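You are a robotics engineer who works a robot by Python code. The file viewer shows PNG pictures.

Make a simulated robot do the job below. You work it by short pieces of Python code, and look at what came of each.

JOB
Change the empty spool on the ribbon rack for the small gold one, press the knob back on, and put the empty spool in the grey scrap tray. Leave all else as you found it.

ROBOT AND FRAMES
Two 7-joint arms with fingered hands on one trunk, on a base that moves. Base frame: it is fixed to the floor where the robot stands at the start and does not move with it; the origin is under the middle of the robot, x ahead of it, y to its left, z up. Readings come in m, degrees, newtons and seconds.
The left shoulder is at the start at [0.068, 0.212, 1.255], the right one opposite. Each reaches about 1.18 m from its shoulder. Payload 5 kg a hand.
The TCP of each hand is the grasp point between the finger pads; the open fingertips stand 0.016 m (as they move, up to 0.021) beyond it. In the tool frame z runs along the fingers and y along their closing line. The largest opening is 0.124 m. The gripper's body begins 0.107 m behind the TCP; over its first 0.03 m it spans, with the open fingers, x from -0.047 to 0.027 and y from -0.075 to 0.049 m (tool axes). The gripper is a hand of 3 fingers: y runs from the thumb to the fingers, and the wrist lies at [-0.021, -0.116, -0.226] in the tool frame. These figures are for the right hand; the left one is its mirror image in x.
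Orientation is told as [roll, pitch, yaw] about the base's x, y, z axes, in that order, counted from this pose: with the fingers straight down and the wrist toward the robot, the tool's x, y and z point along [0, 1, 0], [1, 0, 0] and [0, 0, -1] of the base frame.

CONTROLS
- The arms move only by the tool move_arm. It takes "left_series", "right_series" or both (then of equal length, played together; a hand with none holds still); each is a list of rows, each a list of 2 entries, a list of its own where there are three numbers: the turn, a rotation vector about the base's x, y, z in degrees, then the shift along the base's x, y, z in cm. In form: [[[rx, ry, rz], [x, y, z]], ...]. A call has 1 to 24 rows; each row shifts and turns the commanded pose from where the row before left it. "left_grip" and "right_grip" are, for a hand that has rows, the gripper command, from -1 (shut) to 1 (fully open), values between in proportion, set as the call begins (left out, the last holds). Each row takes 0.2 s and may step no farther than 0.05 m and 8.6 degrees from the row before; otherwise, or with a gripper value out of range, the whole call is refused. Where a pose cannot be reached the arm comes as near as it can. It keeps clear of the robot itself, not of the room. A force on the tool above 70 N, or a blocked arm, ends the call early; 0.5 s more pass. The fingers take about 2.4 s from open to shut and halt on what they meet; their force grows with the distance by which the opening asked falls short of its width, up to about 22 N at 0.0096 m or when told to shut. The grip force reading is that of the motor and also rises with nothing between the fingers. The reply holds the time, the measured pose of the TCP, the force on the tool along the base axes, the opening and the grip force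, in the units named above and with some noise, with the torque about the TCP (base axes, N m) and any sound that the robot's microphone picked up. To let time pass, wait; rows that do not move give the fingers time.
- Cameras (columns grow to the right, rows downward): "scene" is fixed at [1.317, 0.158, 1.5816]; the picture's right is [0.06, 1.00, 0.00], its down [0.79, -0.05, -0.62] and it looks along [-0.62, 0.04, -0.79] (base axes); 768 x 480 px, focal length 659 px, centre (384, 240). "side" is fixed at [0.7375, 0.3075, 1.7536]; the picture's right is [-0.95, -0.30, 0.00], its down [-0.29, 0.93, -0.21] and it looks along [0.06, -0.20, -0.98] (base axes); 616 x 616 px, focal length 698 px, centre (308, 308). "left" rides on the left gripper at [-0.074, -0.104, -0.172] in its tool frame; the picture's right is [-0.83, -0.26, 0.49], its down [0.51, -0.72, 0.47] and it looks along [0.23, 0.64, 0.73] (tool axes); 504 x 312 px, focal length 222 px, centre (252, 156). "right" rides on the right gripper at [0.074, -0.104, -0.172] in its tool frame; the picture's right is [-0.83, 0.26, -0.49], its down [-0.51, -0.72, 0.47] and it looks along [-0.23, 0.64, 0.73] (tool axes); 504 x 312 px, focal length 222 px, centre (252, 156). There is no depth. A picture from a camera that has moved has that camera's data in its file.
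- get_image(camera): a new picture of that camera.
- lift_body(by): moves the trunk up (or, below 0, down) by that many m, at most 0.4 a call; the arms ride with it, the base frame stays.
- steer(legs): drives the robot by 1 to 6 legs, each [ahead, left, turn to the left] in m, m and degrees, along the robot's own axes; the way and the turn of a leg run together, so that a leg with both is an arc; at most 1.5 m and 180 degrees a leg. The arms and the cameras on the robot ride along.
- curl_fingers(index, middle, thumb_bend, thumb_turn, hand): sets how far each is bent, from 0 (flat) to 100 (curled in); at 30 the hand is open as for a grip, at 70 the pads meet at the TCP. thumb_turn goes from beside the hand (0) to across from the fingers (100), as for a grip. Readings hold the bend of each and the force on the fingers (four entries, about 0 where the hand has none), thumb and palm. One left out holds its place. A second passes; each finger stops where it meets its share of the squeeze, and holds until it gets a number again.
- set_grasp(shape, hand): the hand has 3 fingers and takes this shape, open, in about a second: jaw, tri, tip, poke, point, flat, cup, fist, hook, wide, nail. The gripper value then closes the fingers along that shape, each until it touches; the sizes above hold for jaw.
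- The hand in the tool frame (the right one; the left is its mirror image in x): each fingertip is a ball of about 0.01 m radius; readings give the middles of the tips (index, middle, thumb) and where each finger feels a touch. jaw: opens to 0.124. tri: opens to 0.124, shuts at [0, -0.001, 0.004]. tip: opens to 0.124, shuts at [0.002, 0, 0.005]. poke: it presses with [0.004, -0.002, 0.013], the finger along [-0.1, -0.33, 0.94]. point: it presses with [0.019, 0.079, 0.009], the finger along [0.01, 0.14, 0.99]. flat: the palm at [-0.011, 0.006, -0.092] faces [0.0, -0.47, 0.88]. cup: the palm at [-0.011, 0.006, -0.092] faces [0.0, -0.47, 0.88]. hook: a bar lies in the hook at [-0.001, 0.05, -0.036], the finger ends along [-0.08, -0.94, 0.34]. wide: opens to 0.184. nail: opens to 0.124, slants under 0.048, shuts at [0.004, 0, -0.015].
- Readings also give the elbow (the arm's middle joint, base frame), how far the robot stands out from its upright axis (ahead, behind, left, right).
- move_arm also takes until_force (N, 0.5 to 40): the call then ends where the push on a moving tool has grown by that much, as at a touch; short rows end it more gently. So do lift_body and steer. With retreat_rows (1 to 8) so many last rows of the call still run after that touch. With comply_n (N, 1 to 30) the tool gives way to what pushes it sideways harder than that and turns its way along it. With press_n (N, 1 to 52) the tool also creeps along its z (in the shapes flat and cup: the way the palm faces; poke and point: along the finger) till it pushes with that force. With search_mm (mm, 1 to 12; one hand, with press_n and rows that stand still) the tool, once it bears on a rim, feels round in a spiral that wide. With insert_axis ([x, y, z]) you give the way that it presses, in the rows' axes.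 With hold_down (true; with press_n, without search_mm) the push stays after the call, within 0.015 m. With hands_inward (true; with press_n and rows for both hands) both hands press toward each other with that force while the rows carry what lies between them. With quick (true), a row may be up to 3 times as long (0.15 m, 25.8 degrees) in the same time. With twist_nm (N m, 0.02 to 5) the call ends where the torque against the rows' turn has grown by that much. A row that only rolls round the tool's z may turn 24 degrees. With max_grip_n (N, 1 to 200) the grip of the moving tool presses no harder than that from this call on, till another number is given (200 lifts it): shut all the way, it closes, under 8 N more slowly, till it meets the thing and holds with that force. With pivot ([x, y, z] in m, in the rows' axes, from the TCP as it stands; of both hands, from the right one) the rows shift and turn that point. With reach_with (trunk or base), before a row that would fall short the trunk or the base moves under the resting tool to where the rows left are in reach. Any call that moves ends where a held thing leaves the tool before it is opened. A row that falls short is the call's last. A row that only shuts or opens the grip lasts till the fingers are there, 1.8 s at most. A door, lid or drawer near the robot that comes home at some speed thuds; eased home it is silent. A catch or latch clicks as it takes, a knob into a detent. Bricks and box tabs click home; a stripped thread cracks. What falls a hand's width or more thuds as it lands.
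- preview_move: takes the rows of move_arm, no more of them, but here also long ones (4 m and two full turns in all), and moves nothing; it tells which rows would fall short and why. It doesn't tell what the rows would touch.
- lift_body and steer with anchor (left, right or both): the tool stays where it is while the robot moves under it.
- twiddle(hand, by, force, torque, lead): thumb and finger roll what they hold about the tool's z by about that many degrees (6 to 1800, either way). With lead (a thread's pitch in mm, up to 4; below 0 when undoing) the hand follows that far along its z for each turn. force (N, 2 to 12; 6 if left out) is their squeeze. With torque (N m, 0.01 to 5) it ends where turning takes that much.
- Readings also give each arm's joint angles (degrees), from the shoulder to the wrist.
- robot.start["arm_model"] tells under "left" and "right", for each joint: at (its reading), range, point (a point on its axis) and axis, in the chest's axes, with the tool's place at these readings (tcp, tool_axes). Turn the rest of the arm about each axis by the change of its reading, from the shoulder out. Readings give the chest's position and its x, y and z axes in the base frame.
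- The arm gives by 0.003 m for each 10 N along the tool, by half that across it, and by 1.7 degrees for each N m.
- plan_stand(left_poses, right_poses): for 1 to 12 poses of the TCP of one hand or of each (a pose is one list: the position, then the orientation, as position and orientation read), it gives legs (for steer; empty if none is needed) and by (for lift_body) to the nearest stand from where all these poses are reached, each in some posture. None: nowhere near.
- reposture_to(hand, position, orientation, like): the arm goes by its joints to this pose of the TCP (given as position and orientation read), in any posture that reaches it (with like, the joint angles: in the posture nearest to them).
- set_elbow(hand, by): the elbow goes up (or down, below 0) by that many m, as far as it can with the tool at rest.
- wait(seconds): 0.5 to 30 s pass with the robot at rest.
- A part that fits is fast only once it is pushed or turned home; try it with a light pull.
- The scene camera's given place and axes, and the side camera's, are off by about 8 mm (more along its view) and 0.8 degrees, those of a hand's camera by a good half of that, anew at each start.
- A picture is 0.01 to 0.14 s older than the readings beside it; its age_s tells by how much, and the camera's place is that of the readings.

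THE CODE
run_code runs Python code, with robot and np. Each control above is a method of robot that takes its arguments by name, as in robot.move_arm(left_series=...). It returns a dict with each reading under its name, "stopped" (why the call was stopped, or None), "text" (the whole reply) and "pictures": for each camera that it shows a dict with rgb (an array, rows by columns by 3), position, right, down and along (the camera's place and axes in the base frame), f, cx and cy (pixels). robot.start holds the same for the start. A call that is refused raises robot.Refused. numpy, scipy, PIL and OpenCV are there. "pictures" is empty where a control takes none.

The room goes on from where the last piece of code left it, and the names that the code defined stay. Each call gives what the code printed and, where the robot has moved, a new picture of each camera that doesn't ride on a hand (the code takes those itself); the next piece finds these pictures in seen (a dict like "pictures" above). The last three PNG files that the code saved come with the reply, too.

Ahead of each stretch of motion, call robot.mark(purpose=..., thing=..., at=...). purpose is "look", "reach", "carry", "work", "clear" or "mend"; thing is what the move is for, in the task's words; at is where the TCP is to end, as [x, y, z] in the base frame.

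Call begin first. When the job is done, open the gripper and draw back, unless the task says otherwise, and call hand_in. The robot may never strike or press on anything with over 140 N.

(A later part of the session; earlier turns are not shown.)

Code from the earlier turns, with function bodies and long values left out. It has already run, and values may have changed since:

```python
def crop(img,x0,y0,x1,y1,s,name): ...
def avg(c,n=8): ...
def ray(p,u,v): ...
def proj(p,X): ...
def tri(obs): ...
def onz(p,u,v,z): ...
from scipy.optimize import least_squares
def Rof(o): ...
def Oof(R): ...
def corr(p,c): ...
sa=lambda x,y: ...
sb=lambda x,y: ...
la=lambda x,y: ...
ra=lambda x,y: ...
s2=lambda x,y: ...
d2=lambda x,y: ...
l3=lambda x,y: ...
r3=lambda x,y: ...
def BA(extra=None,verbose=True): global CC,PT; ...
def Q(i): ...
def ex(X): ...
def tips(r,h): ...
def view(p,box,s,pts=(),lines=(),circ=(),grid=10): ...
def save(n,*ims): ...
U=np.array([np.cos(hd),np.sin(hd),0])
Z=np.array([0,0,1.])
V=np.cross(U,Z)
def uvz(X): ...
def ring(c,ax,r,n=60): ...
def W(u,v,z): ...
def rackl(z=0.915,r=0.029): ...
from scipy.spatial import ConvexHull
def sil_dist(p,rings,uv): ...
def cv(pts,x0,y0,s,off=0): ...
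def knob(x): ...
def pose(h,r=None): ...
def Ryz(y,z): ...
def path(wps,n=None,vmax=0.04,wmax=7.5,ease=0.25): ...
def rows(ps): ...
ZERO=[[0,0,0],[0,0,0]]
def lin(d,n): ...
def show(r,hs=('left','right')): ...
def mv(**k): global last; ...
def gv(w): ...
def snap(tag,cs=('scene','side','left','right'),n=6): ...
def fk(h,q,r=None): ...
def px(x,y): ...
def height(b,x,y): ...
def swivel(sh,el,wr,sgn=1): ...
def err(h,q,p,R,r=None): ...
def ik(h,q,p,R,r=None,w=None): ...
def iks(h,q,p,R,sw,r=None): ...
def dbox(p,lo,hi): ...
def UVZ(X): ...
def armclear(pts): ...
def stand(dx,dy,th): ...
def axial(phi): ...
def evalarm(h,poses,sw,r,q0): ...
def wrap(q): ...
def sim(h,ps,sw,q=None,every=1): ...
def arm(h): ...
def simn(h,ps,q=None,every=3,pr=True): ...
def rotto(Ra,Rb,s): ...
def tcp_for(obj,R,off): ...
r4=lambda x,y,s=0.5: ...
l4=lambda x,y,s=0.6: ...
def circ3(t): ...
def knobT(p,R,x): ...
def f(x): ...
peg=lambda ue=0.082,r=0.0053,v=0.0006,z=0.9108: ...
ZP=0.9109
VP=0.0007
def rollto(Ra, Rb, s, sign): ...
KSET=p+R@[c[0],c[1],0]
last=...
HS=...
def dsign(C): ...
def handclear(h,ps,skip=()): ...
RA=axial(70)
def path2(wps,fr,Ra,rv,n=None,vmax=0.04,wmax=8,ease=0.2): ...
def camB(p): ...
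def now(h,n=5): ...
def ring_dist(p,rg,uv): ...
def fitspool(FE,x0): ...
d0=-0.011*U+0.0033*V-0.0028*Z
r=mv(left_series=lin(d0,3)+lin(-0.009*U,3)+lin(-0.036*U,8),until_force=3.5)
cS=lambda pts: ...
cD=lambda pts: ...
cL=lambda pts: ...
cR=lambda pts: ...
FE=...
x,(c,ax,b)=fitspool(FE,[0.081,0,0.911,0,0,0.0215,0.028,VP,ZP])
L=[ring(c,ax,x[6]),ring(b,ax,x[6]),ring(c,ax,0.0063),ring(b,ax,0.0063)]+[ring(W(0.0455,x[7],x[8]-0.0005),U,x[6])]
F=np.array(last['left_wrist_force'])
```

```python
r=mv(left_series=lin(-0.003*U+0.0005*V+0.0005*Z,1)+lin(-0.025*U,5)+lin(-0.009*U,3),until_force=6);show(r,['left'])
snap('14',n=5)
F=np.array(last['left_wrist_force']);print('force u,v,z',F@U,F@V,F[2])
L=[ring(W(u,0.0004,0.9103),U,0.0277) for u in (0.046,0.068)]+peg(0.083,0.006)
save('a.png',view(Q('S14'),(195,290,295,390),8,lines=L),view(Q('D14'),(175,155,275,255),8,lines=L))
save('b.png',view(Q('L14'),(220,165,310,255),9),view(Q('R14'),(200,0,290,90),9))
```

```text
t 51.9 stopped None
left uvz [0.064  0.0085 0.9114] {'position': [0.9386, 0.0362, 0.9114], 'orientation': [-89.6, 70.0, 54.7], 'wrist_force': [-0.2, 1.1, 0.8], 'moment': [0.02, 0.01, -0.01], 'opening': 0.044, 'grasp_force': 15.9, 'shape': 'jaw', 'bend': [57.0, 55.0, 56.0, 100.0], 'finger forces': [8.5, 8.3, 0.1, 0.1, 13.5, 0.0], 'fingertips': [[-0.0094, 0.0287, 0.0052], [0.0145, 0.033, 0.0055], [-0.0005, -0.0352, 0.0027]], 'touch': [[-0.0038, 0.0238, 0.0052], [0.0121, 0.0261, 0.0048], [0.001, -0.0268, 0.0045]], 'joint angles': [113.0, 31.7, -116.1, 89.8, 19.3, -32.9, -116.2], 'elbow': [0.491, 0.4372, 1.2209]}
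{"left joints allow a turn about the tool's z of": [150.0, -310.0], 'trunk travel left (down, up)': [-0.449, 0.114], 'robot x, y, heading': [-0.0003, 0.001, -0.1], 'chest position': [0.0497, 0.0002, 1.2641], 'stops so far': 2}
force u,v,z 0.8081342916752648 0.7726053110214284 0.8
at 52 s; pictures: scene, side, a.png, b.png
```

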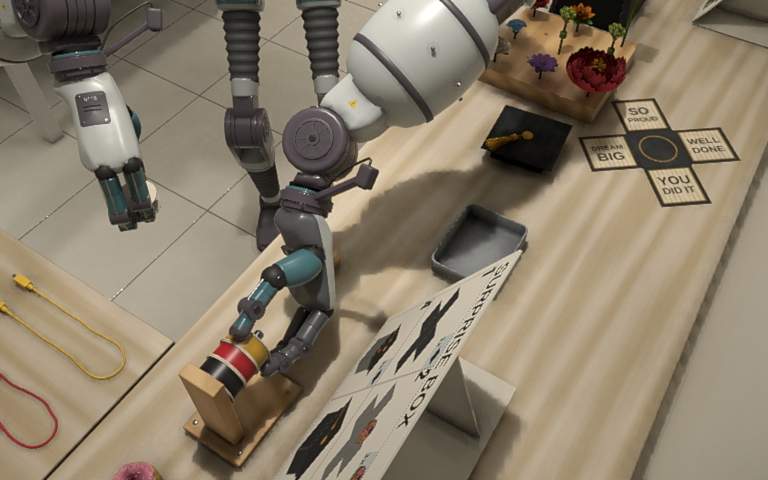

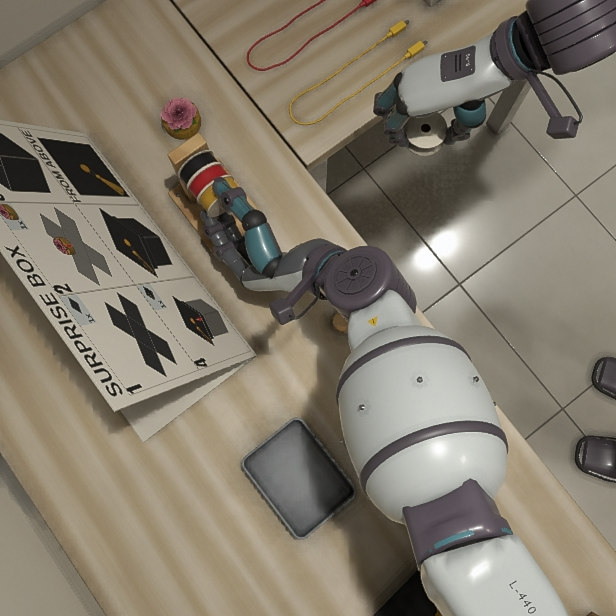

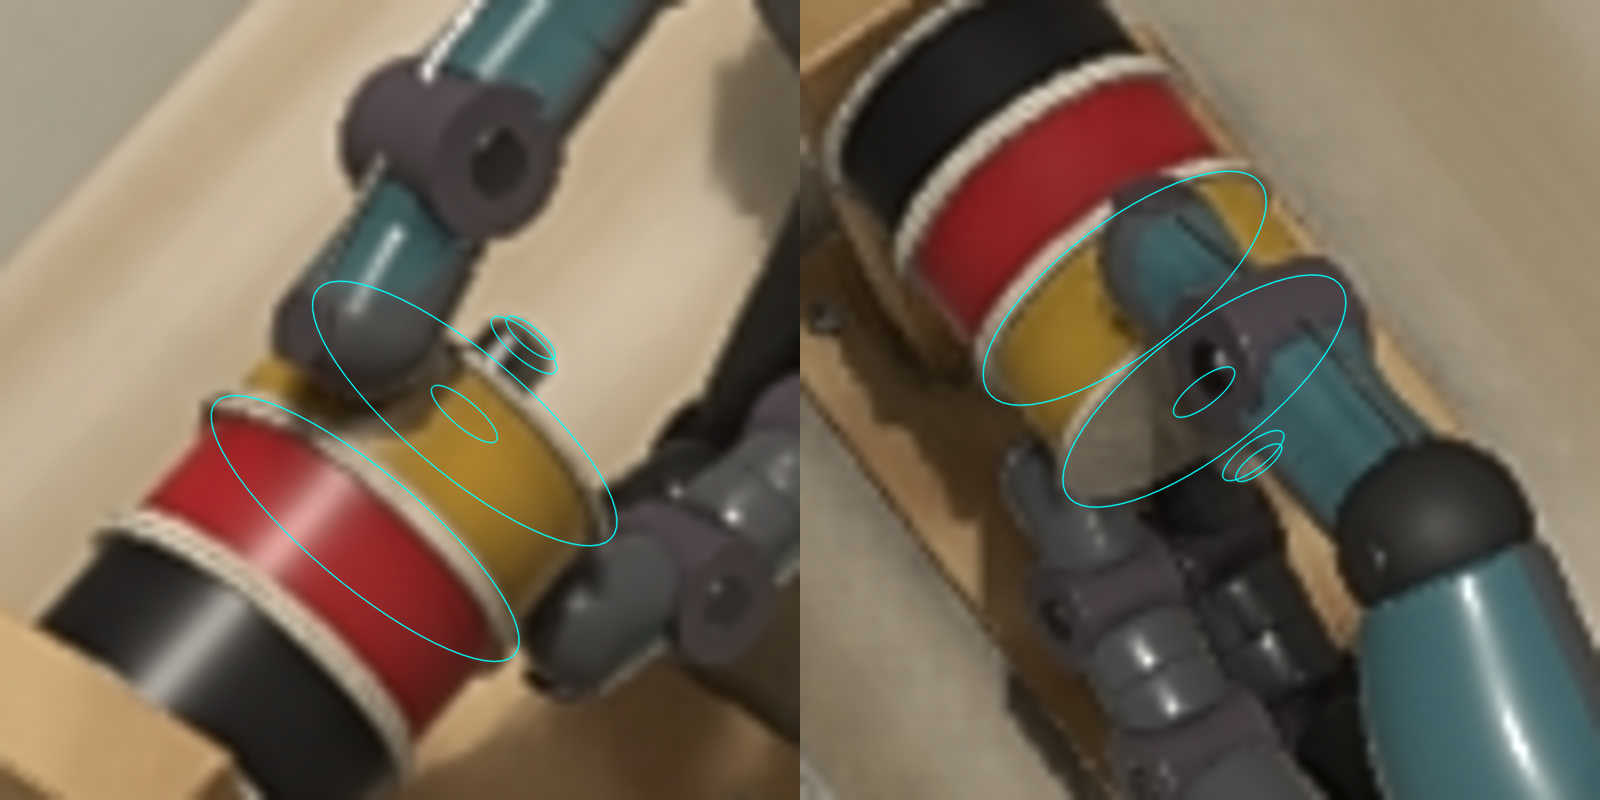

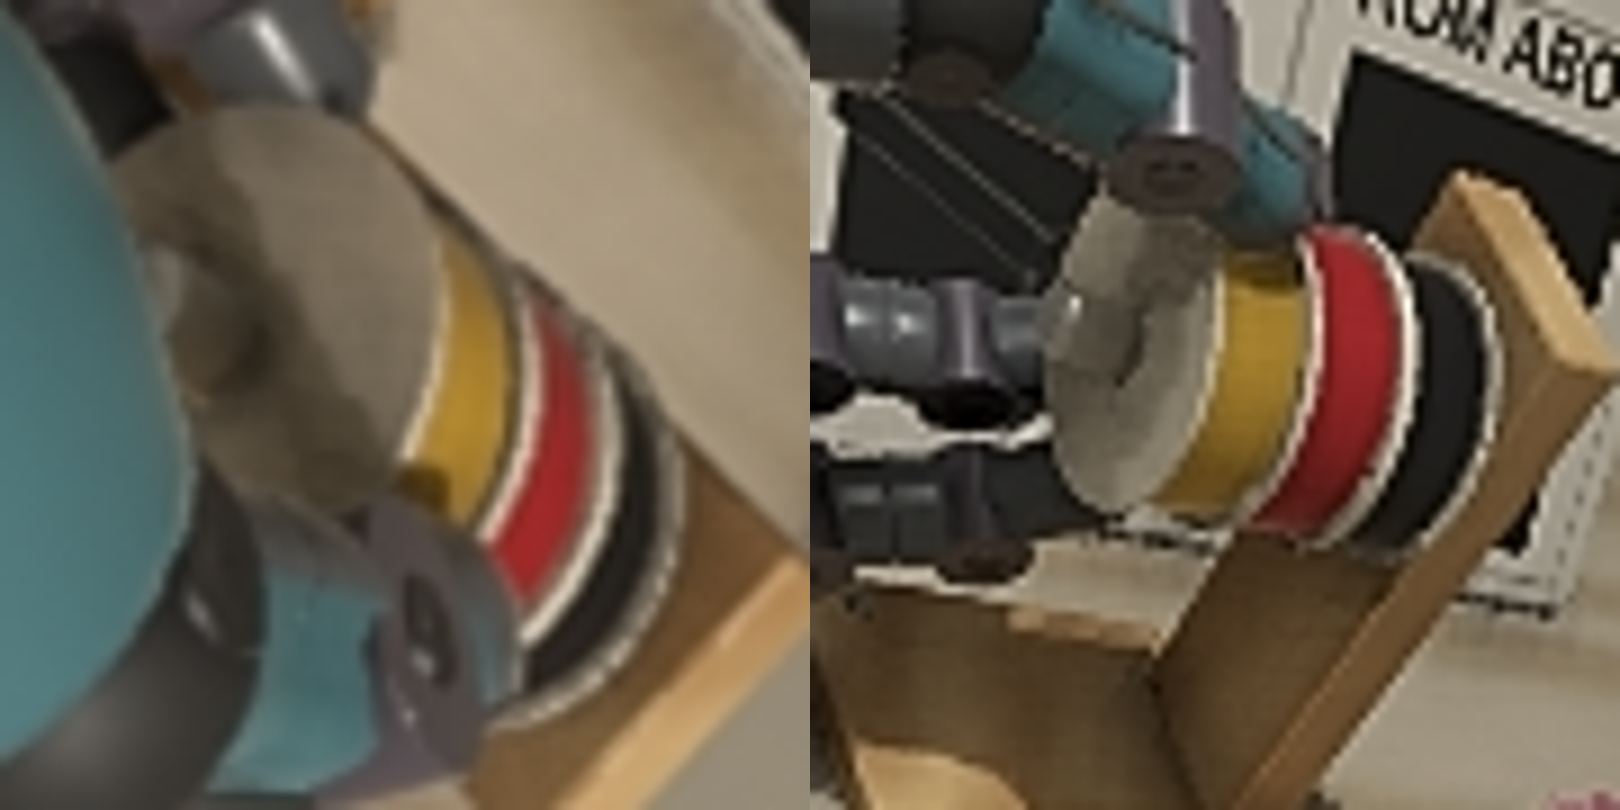

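```python
L=[ring(KSET+z*Z,Z,r_) for z,r_ in ((0,0.0136),(0.0197,0.0136),(0.024,0.008))]
save('a.png',view(Q('S11'),(313,241,349,277),20,lines=L),view(Q('D11'),(325,303,361,339),20,lines=L))
p,R=now('left');print(uvz(p),Oof(R))
RK=Rof([0,0,-150]);KL=np.array([0.0035,0.0003,0.0195])
gK=tcp_for(KSET,RK,KL)
pl=path([(p,R),(p+0.045*U,R),(W(0.17,-0.008,0.912),rotto(R,RK,0.35)),(W(0.255,-0.035,0.885),rotto(R,RK,0.9)),(gK+0.035*Z,RK)],wmax=8,ease=0.18)
HS0=HS.copy();HS=HS0[:-1]
handclear('left',pl[3:]);q=simn('left',pl,None,3)
```

```text
[0.0625 0.0085 0.9107] [-89.4972  70.176   54.6448]
{'sign': (0.051, 0), 'table': (0.03, 0), 'tray': (0.104, 17), 'knob': (0.018, 17), 'rack': (0.047, 0), 'cap': (0.233, 0)}
0 [ 113.   32. -116.   90.   19.  -33. -116.] m31 j3 sw109 el [0.661 0.068 1.219] wr [ 0.29 -0.05  1.01] cam [0.23 0.04 1.03] tcp [0.062 0.009 0.911] 0.158 table
3 [ 113.   37. -116.   97.   16.  -35. -115.] m31 j3 sw108 el [0.703 0.087 1.219] wr [ 0.34 -0.05  1.01] cam [0.28 0.04 1.03] tcp [0.111 0.008 0.911] 0.158 table
6 [ 122.   35. -120.  102.   47.  -44. -118.] m27 j3 sw112 el [0.69  0.082 1.28 ] wr [ 0.33 -0.08  1.08] cam [0.3  0.03 1.07] tcp [ 0.151 -0.002  0.912] 0.213 black
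9 [ 125.   32. -119.   98.   77.  -52. -123.] m28 j3 sw112 el [0.669 0.071 1.308] wr [ 0.29 -0.07  1.13] cam [0.29 0.03 1.09] tcp [ 0.177 -0.01   0.912] 0.228 black
12 [ 124.   31. -115.   90.   99.  -64. -124.] m32 j3 sw110 el [0.654 0.064 1.304] wr [ 0.25 -0.05  1.16] cam [0.28 0.04 1.1 ] tcp [ 0.207 -0.021  0.907] 0.233 black
15 [ 121.   29. -112.   80.  117.  -75. -122.] m35 j3 sw108 el [0.637 0.057 1.28 ] wr [ 0.22 -0.    1.15] cam [0.28 0.06 1.08] tcp [ 0.237 -0.031  0.895] 0.233 black
18 [ 116.   27. -110.   70.  129.  -84. -119.] m31 j6 sw107 el [0.626 0.051 1.241] wr [0.21 0.05 1.1 ] cam [0.29 0.08 1.04] tcp [ 0.266 -0.036  0.868] 0.227 flow2
20 [ 114.   27. -110.   67.  131.  -86. -118.] m29 j6 sw107 el [0.624 0.049 1.228] wr [0.21 0.06 1.08] cam [0.3  0.09 1.03] tcp [ 0.273 -0.037  0.854] 0.215 flow2
  worst (np.float64(0.15811403580967148), 'table') joint margin 27 rows 20
at 52 s; pictures: a.png
```

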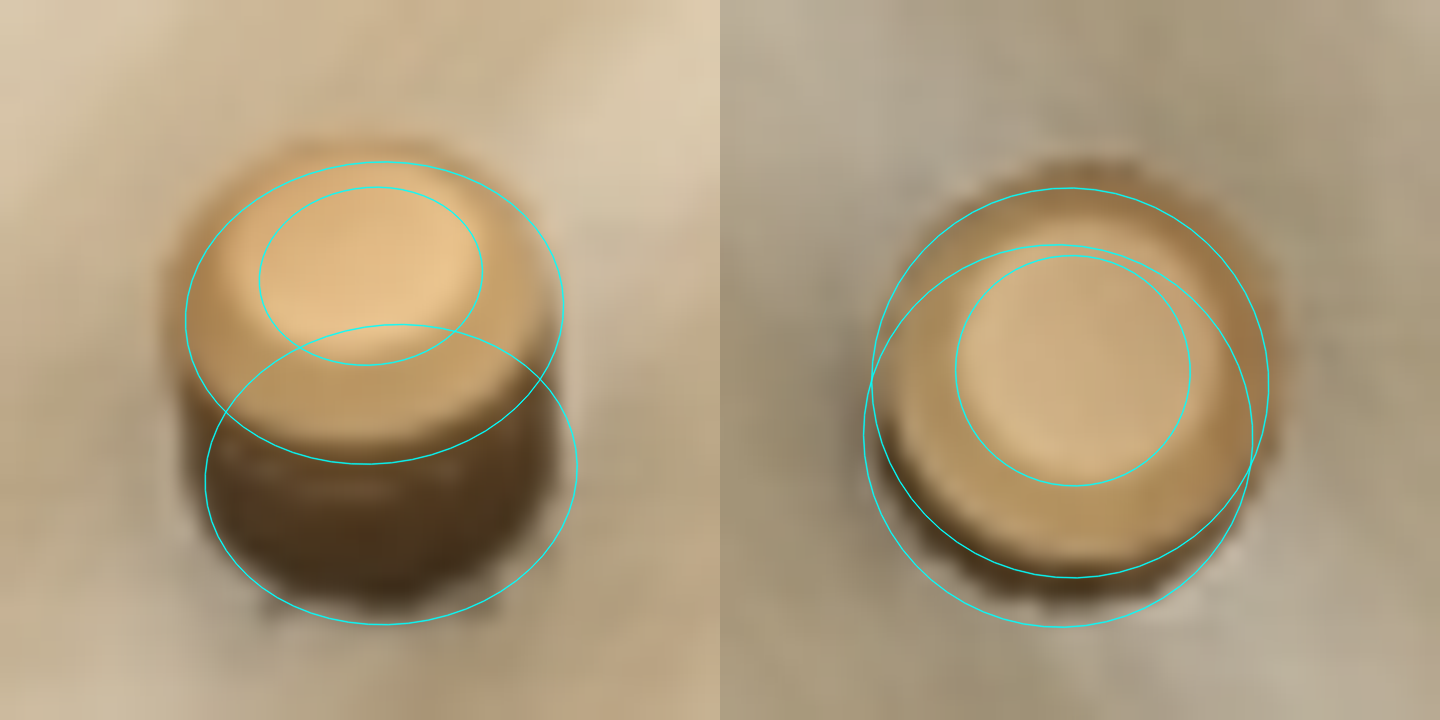

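```python
kt,e=tri([(Q('S11'),313+354/20,241+255/20),(Q('D11'),325+368/20,303+348/20)]);print(uvz(kt),e)
KSET=np.r_[kt[:2],0.8];gK=tcp_for(KSET,RK,KL)
robot.mark(purpose='clear',thing='small gold spool',at=(p+0.045*U).tolist())
r=mv(left_series=[ZERO],left_grip=gv(0.072),max_grip_n=200);print(r['stopped'],r['left_opening'],r['left_finger forces'])
pl=path([(p,R),(p+0.045*U,R),(W(0.17,-0.008,0.912),rotto(R,RK,0.35)),(W(0.255,-0.035,0.885),rotto(R,RK,0.9)),(gK+0.035*Z,RK)],wmax=8,ease=0.18)
if r['left_opening']>0.066:
    robot.mark(purpose='reach',thing='knob',at=gK.tolist())
    r=mv(left_series=rows(pl));show(r,['left']);arm('left')
snap('15',n=5)
p,R=now('left');print(uvz(p),Oof(R),'want',uvz(gK))
L=[ring(KSET+z*Z,Z,r_) for z,r_ in ((0,0.0136),(0.0197,0.0136),(0.024,0.0087))]
cl=[(x,.009) for x in p+np.array(last['left_fingertips'])@R.T]
save('a.png',view(Q('L15'),(200,130,330,290),5,lines=L,circ=cl),view(Q('S15'),(270,190,400,320),6,lines=L,circ=cl))
save('b.png',view(Q('S15'),(195,300,285,390),8),view(Q('R15'),(200,0,290,90),8))
```

```text
[ 0.2694 -0.0398  0.8259] [array([-0.2, -0. ]), array([-0.1,  0.1])]
None 0.0713 [0.1, 0.1, 0.0, 0.0, 0.1, 0.2]
t 57.6 stopped None
left uvz [ 0.2721 -0.0393  0.8555] {'position': [0.7421, 0.1198, 0.8555], 'orientation': [0.1, 0.1, -150.0], 'wrist_force': [-0.2, 0.9, 0.0], 'moment': [-0.02, 0.03, 0.01], 'opening': 0.0716, 'grasp_force': 0.1, 'shape': 'jaw', 'bend': [46.0, 46.0, 47.0, 100.0], 'finger forces': [0.0, 0.1, 0.1, 0.1, 0.0, 0.1], 'fingertips': [[-0.0083, 0.0467, 0.0044], [0.0153, 0.0461, 0.0052], [-0.0006, -0.0468, 0.0044]], 'joint angles': [112.8, 26.9, -109.3, 67.1, 130.4, -85.8, -117.7], 'elbow': [0.5059, 0.3968, 1.23]}
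{"left joints allow a turn about the tool's z of": [70.0, -90.0], 'trunk travel left (down, up)': [-0.449, 0.114], 'robot x, y, heading': [-0.0003, 0.001, -0.1], 'chest position': [0.0492, 0.0001, 1.2675], 'stops so far': 2}
left swivel 106.3 elbow [0.6249 0.0484 1.2263] (np.float64(0.21351242262748624), 'flow2')
[ 0.2739 -0.0409  0.854 ] [  -0.0766    0.0709 -149.8467] want [ 0.2725 -0.0381  0.8195]
at 58 s; pictures: scene, side, a.png, b.png
```

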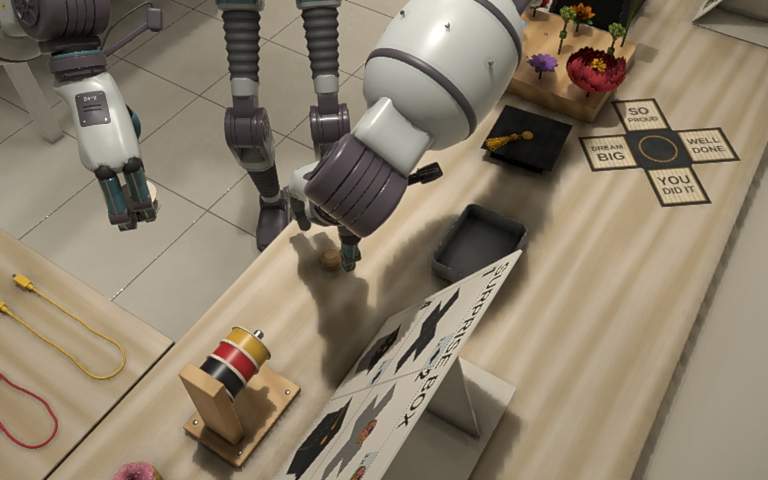

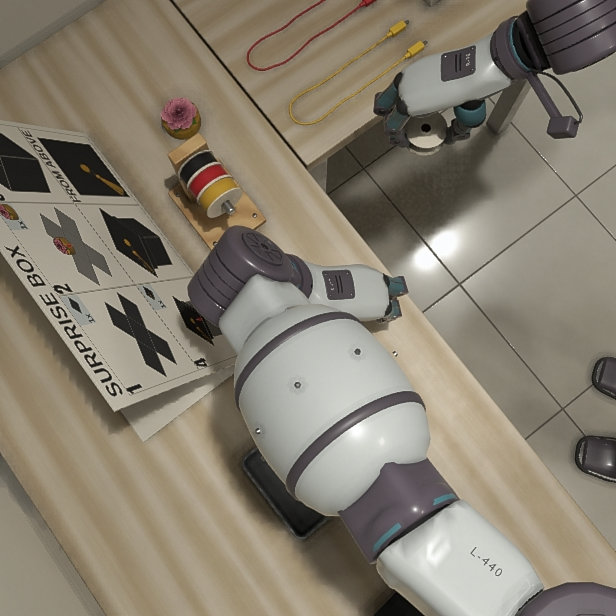

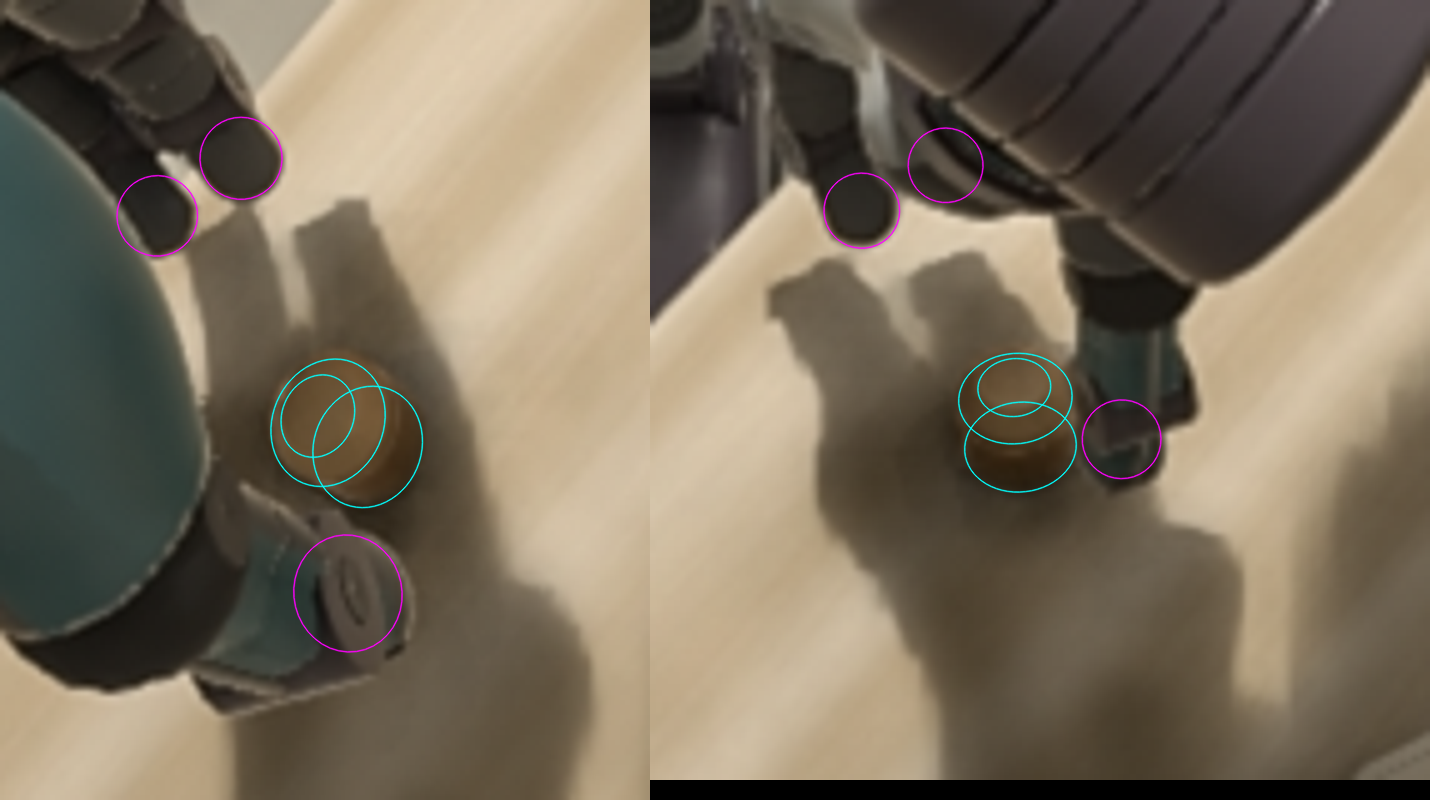

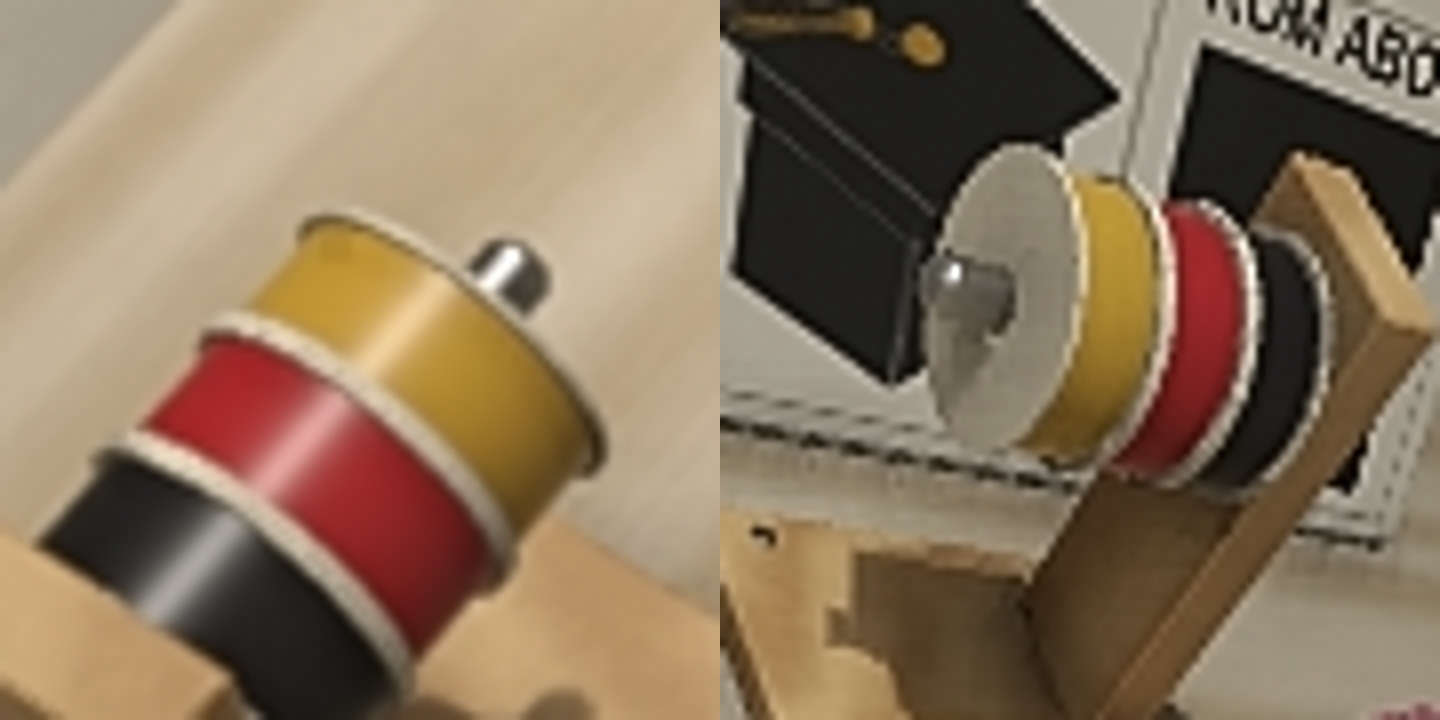

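```python
ps=(p+pose('left')[0])/2
gK=tcp_for(KSET,RK,[0.0035,0.0003,0.019])
r=mv(left_series=rows(path([(ps,R),(gK,RK)],n=5)),left_grip=gv(0.044));print(r['stopped'],uvz(pose('left')[0]),r['left_wrist_force'])
if not r['stopped']:
    r=mv(left_series=[ZERO],left_grip=-1);show(r,['left'])
snap('16',['scene','left','right'],n=4)
print(circ3(last['left_touch']))
save('a.png',view(Q('L16'),(210,150,310,270),7,lines=L),view(Q('S16'),(290,220,370,300),9,lines=L))
```

```text
None [ 0.2732 -0.037   0.8197] [0.2, -0.4, 0.2]
t 61.0 stopped None
left uvz [ 0.2732 -0.0367  0.8196] {'position': [0.7427, 0.1225, 0.8196], 'orientation': [0.1, 0.1, -150.0], 'wrist_force': [0.1, -1.0, 0.1], 'mean force': [-0.07, -0.09, -0.01], 'moment': [0.02, 0.05, 0.0], 'opening': 0.0218, 'grasp_force': 15.4, 'shape': 'jaw', 'bend': [66.0, 67.0, 61.0, 100.0], 'finger forces': [6.4, 3.7, 0.0, 0.0, 10.6, 0.1], 'fingertips': [[-0.0084, 0.0163, 0.0037], [0.0161, 0.0152, 0.0038], [-0.0008, -0.0232, 0.0029]], 'touch': [[-0.0049, 0.0116, 0.004], [0.0117, 0.0091, 0.0037], [0.0005, -0.0148, 0.0029]], 'joint angles': [110.4, 25.7, -109.8, 64.4, 129.6, -84.7, -119.8], 'elbow': [0.5106, 0.39, 1.2075]}
{"left joints allow a turn about the tool's z of": [70.0, -90.0], 'trunk travel left (down, up)': [-0.449, 0.114], 'robot x, y, heading': [-0.0003, 0.001, -0.1], 'chest position': [0.0497, 0.0002, 1.2665], 'stops so far': 2}
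(array([ 0.0017, -0.0008]), np.float64(0.014055184853362698))
at 62 s; pictures: scene, side, a.png
```

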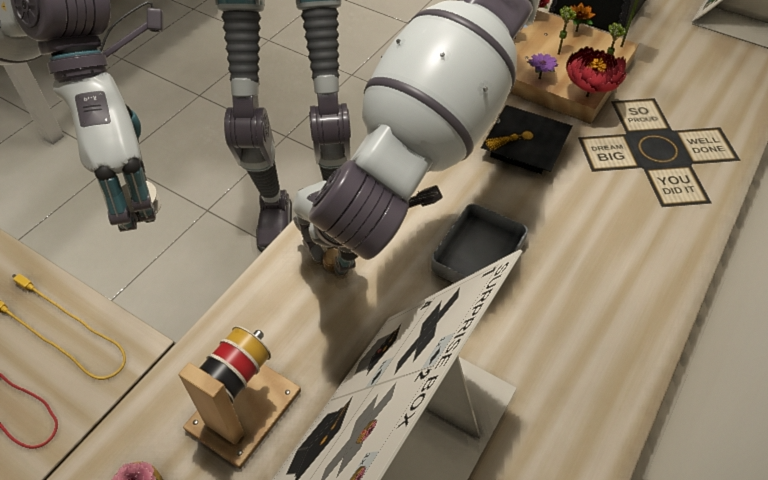

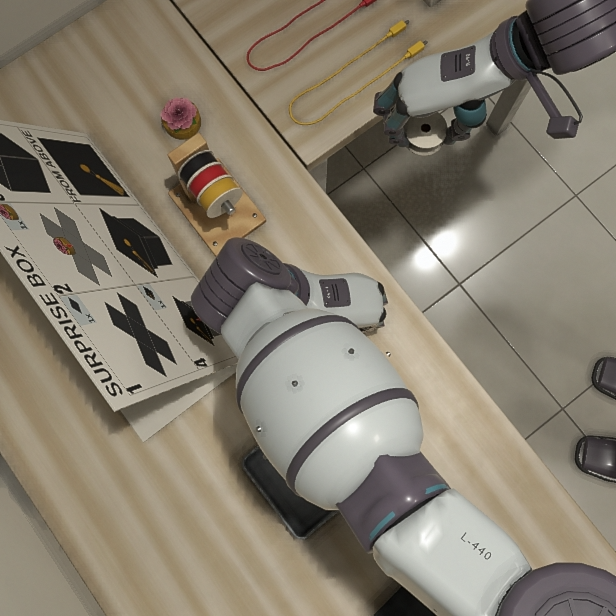

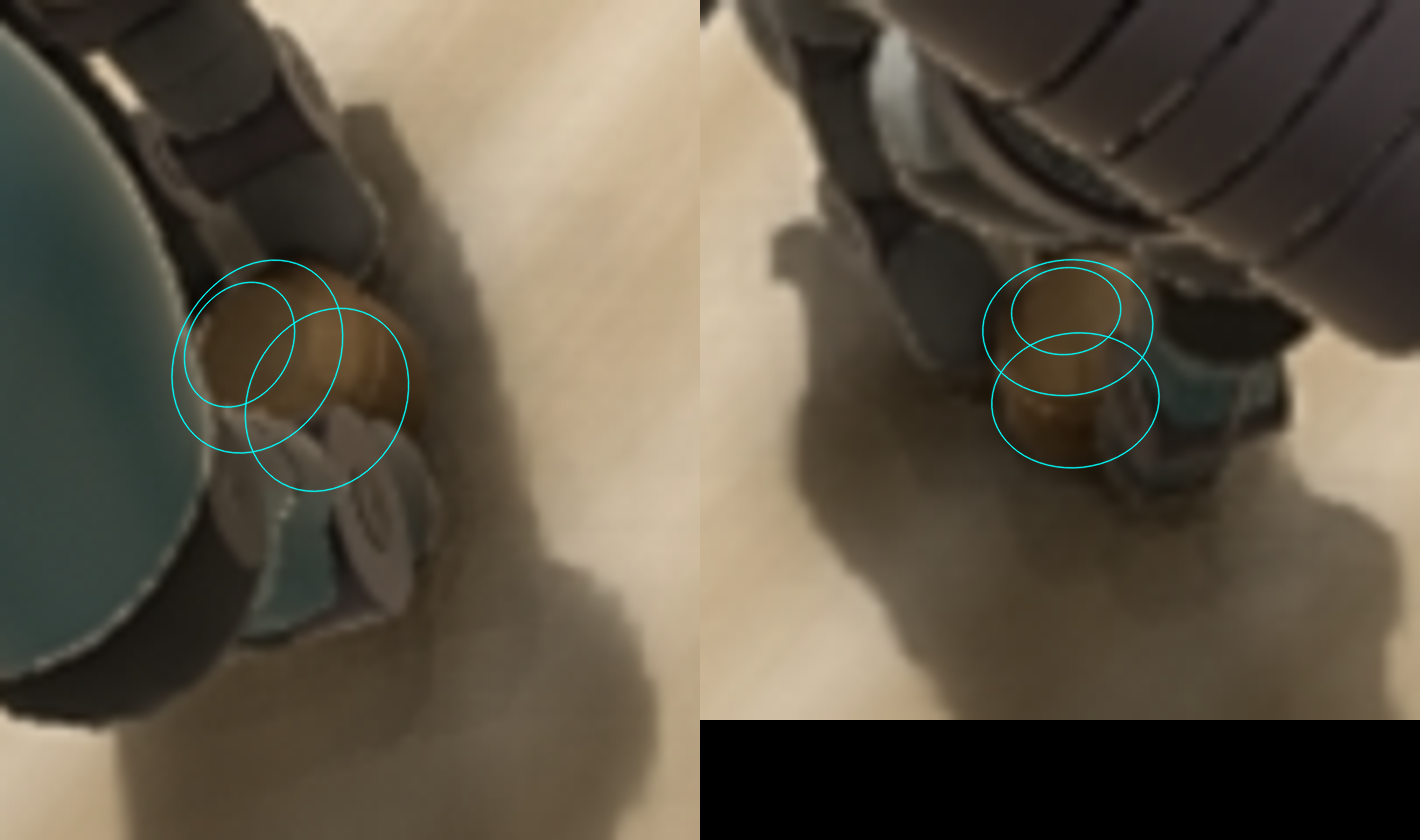

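```python
p,R=now('left');p=(p+pose('left')[0])/2
KH=np.array([0.002,-0.0005,0.0195])
preK=tcp_for(W(0.098,0.0006,0.9108),RA,KH)
pl=path([(p,R),(p+0.03*Z,rotto(R,RA,0.02)),(W(0.245,-0.03,0.89),rotto(R,RA,0.25)),(W(0.165,-0.003,0.913),rotto(R,RA,0.85)),(preK,RA)],wmax=8,ease=0.2)
handclear('left',pl[3:]);q=simn('left',pl,None,30)
robot.mark(purpose='carry',thing='knob',at=(preK-0.015*U).tolist())
r=mv(left_series=rows(pl));show(r,['left'])
snap('17',n=8)
p,R=now('left');print(uvz(p),Oof(R),circ3(last['left_touch']))
L=knobT(p,R,np.r_[KH,0,0])+peg(0.083,0.0059,0.0004,0.9107)
save('a.png',view(Q('S17'),(245,295,295,345),15),view(Q('D17'),(215,195,265,245),15))
save('b.png',view(Q('L17'),(230,175,300,245),11),view(Q('R17'),(190,8,245,63),14))
save('c.png',view(Q('S17'),(245,295,295,345),15,lines=L),view(Q('R17'),(190,8,245,63),14,lines=L))
```

```text
{'sign': (0.055, 16), 'table': (0.031, 16), 'tray': (0.106, 12), 'knob': (0.02, 0), 'rack': (0.051, 16), 'cap': (0.228, 16)}
0 [ 110.   26. -110.   65.  130.  -84. -120.] m31 j6 sw107 el [0.619 0.043 1.206] wr [0.21 0.06 1.04] cam [0.3  0.09 0.99] tcp [ 0.273 -0.037  0.819] 0.190 table
19 [ 113.   37. -117.   98.   14.  -36. -113.] m30 j3 sw109 el [0.705 0.087 1.223] wr [ 0.34 -0.06  1.01] cam [0.29 0.04 1.03] tcp [0.118 0.003 0.911] 0.158 table
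  worst (np.float64(0.15759756617293313), 'table') joint margin 26 rows 19
t 65.9 stopped None
left uvz [0.1175 0.0016 0.9134] {'position': [0.8912, 0.062, 0.9134], 'orientation': [-89.3, 69.8, 54.7], 'wrist_force': [-0.5, 0.4, -1.0], 'moment': [-0.01, 0.01, 0.0], 'opening': 0.0183, 'grasp_force': 15.5, 'shape': 'jaw', 'bend': [65.0, 66.0, 62.0, 100.0], 'finger forces': [8.8, 6.0, 0.1, 0.1, 13.5, 0.1], 'fingertips': [[-0.0094, 0.0161, 0.0052], [0.0164, 0.0147, 0.0057], [-0.0013, -0.0215, 0.0022]], 'touch': [[-0.0054, 0.0114, 0.0047], [0.0117, 0.0099, 0.0049], [0.0008, -0.014, 0.0026]], 'joint angles': [113.5, 37.2, -117.2, 98.4, 14.9, -36.2, -113.7], 'elbow': [0.4674, 0.4767, 1.2262]}
{"left joints allow a turn about the tool's z of": [140.0, -310.0], 'trunk travel left (down, up)': [-0.449, 0.114], 'robot x, y, heading': [-0.0003, 0.001, -0.1], 'chest position': [0.0489, -0.0002, 1.2651], 'stops so far': 2}
[0.1162 0.0027 0.911 ] [-89.376   69.8836  54.7069] (array([ 0.0022, -0.0002]), np.float64(0.0138686012057277))
at 66 s; pictures: scene, side, a.png, b.png, c.png
```

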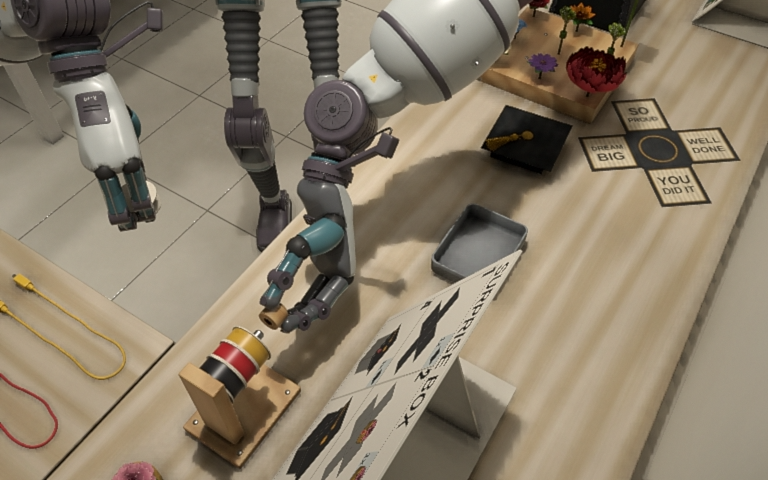

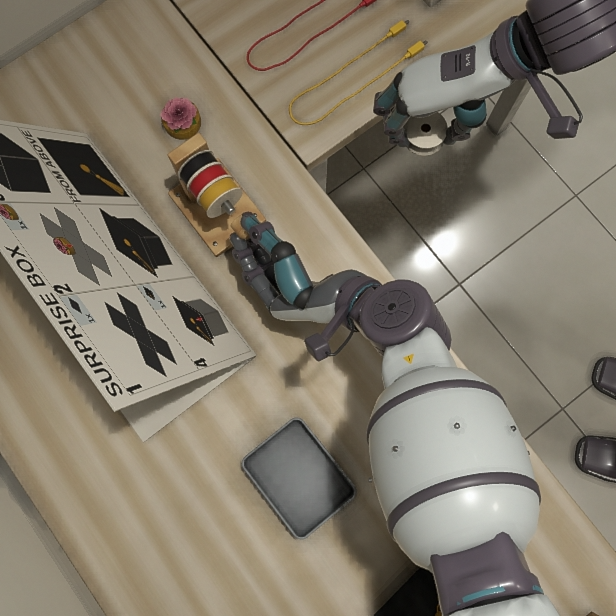

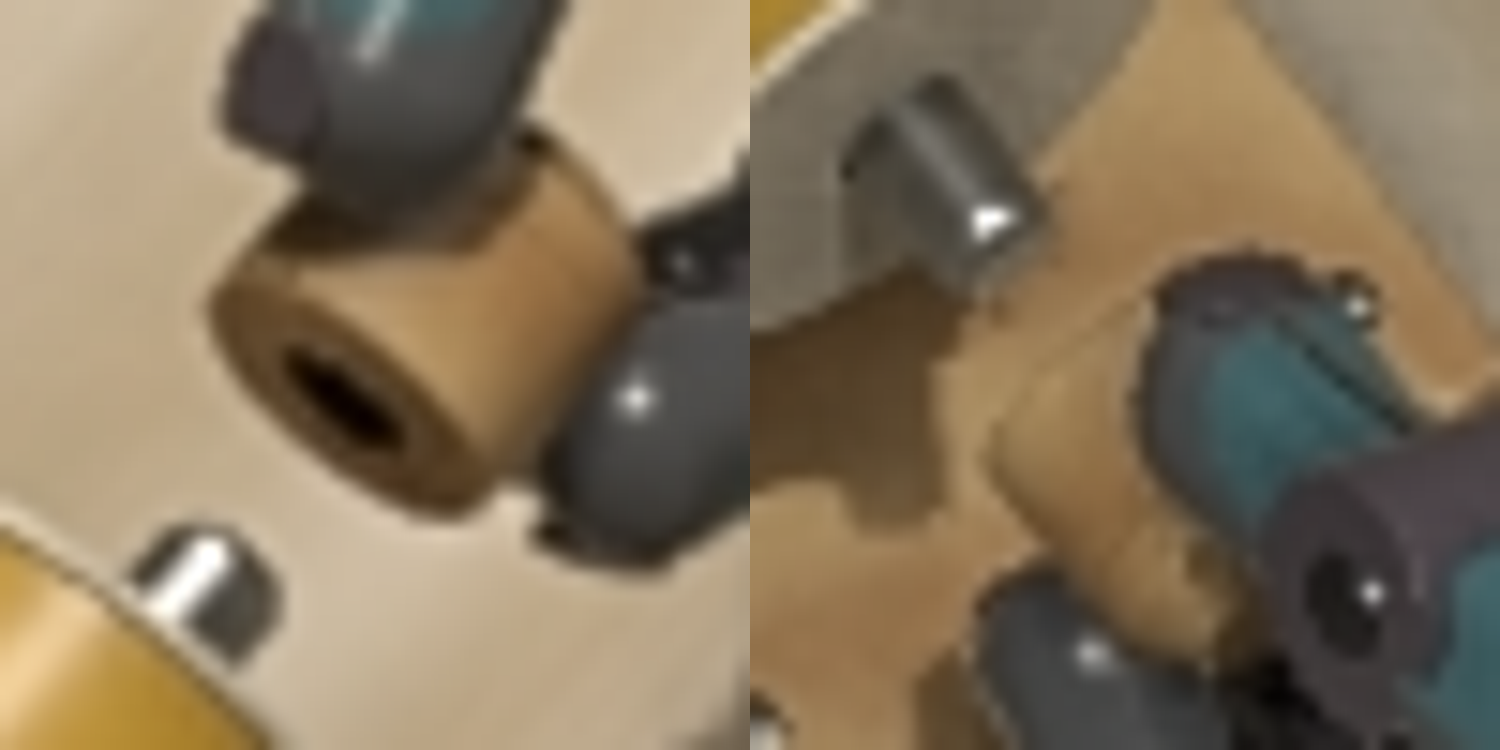

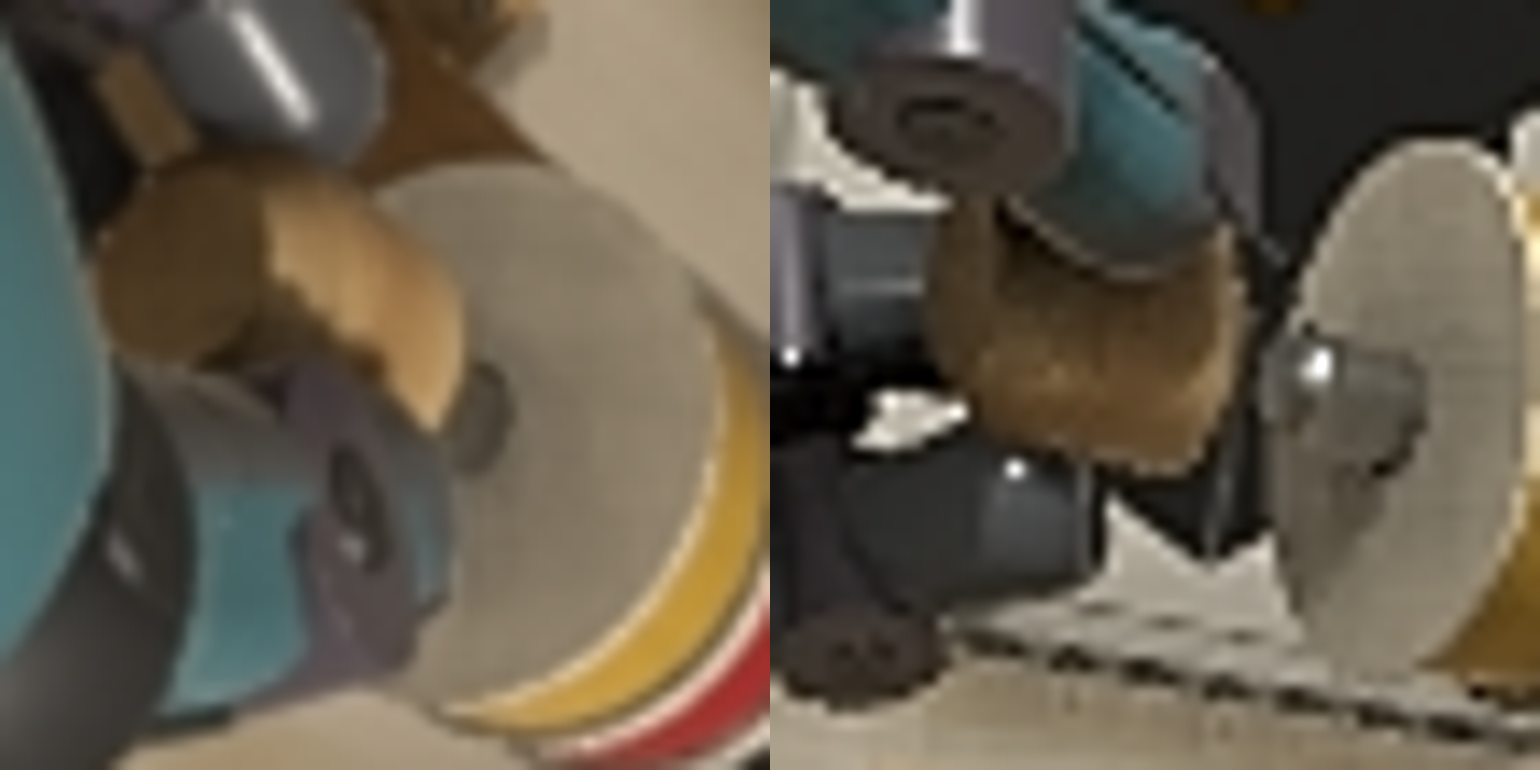

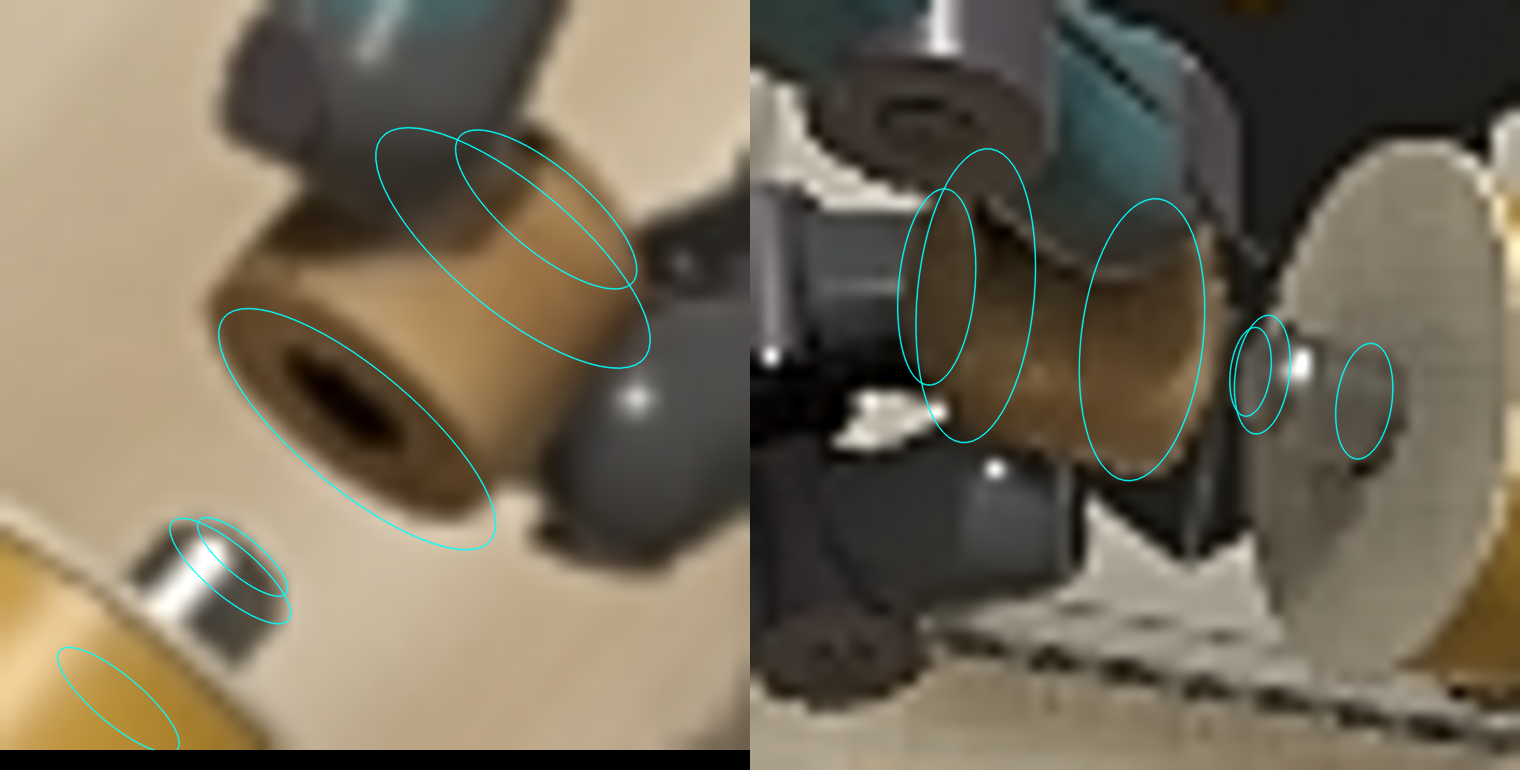

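```python
cS=lambda pts:np.array(cv(pts,245,295,15));cD=lambda pts:np.array(cv(pts,215,195,15,750));cL=lambda pts:np.array(cv(pts,230,175,11));cR=lambda pts:np.array(cv(pts,190,8,14,770))
FE={'S17':dict(front=cS([(208,310),(240,283),(320,300),(420,385),(485,470),(470,515),(420,512),(310,445),(235,365)]),fh=cS([(345,400)]),sil=cS([(280,215),(575,172),(625,232)]),peg=cS([(135,565),(170,525),(245,662),(280,615)])),
'D17':dict(sil=cD([(985,455),(1020,380),(1100,315),(1030,530),(1130,640),(1190,665)]),peg=cD([(905,210),(950,275),(985,120),(1030,185)])),
'L17':dict(bh=cL([(183,265)]),sil=cL([(465,325),(455,390),(420,240),(330,170),(250,153)]),red=cL([(500,163),(610,200),(700,310),(712,450),(640,610),(520,695)])),
'R17':dict(sil=cR([(1245,310),(1228,400),(1200,455),(1150,478),(1050,458),(985,440),(930,345),(925,290)]),peg=cR([(1350,338),(1330,455)]),red=cR([(1430,138),(1345,215),(1268,440),(1290,620),(1350,680)]))}
def fitknob(FE,x0):
    def geo(x):
        c=W(x[0],x[1],x[2]);ax=U+x[3]*V+x[4]*Z;ax/=np.linalg.norm(ax);return c,ax,c+x[5]*ax
    def rings(x):
        c,ax,b=geo(x);return [ring(c,ax,x[6]),ring(b-0.005*ax,ax,0.0137),ring(b,ax,0.0088)]
    def f(x):
        c,ax,b=geo(x);r=[[(x[5]-0.025)/0.001,(x[6]-0.0134)/0.0003,(x[7]-0.0004)/0.0003,(x[8]-0.9107)/0.0003,(x[9]-0.0665)/0.001]]
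        for k,(i,e) in enumerate(FE.items()):
            q=Q(i);o=x[10+2*k:12+2*k];r.append(o/(0.3 if i[0] in 'SD' else 1.5));s=0.4
            if 'front' in e:r.append(ring_dist(q,ring(c,ax,x[6]),e['front']+o)/s)
            if 'sil' in e:r.append(sil_dist(q,rings(x),e['sil']+o)/s)
            if 'fh' in e:r.append((proj(q,c)-e['fh'][0]-o)/0.25)
            if 'bh' in e:r.append((proj(q,b)-e['bh'][0]-o)/0.4)
            if 'peg' in e:r.append(sil_dist(q,[ring(W(u,x[7],x[8]),U,0.0059) for u in (0.03,0.085)],e['peg']+o)/s)
            if 'red' in e:r.append(ring_dist(q,ring(W(x[9],x[7],x[8]-0.0005),U,0.0276),e['red']+o)/0.6)
        return np.concatenate(r)
    s=least_squares(f,np.r_[x0,np.zeros(2*len(FE))],x_scale=[.001]*3+[.03]*2+[.001]*5+[1]*(2*len(FE)))
    sd=np.sqrt(np.diag(np.linalg.inv(s.jac.T@s.jac)));print(s.x,'\nsd',sd[:9],'rms',np.sqrt(np.mean(s.fun**2)));return s.x,rings(s.x)
x,L=fitknob(FE,[0.097,0,0.912,0,0,0.025,0.0134,0.0004,0.9107,0.0665])
print('socket - peg (v,z) mm',(x[1]-x[7])*1000,(x[2]-x[8])*1000,'tilt deg',np.degrees(x[3:5]))
L=L+peg(0.083,0.0059,x[7],x[8])
save('a.png',view(Q('S17'),(245,295,295,345),15,lines=L),view(Q('D17'),(215,195,265,245),15,lines=L))
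save('b.png',view(Q('L17'),(230,175,300,245),11,lines=L),view(Q('R17'),(190,8,245,63),14,lines=L))
```

```text
[ 0.0971 -0.0003  0.9132 -0.0139 -0.0097  0.0245  0.0136  0.0002  0.9107
  0.0671 -0.0685  0.1585 -0.0879  0.2544 -0.1122  1.9287 -0.4444 -0.8316] 
sd [0.0003 0.0003 0.0004 0.0135 0.0165 0.0003 0.0002 0.0002 0.0003] rms 0.8506227632361937
socket - peg (v,z) mm -0.5790949144213312 2.454402933508626 tilt deg [-0.794  -0.5572]
at 66 s; pictures: a.png, b.png
```

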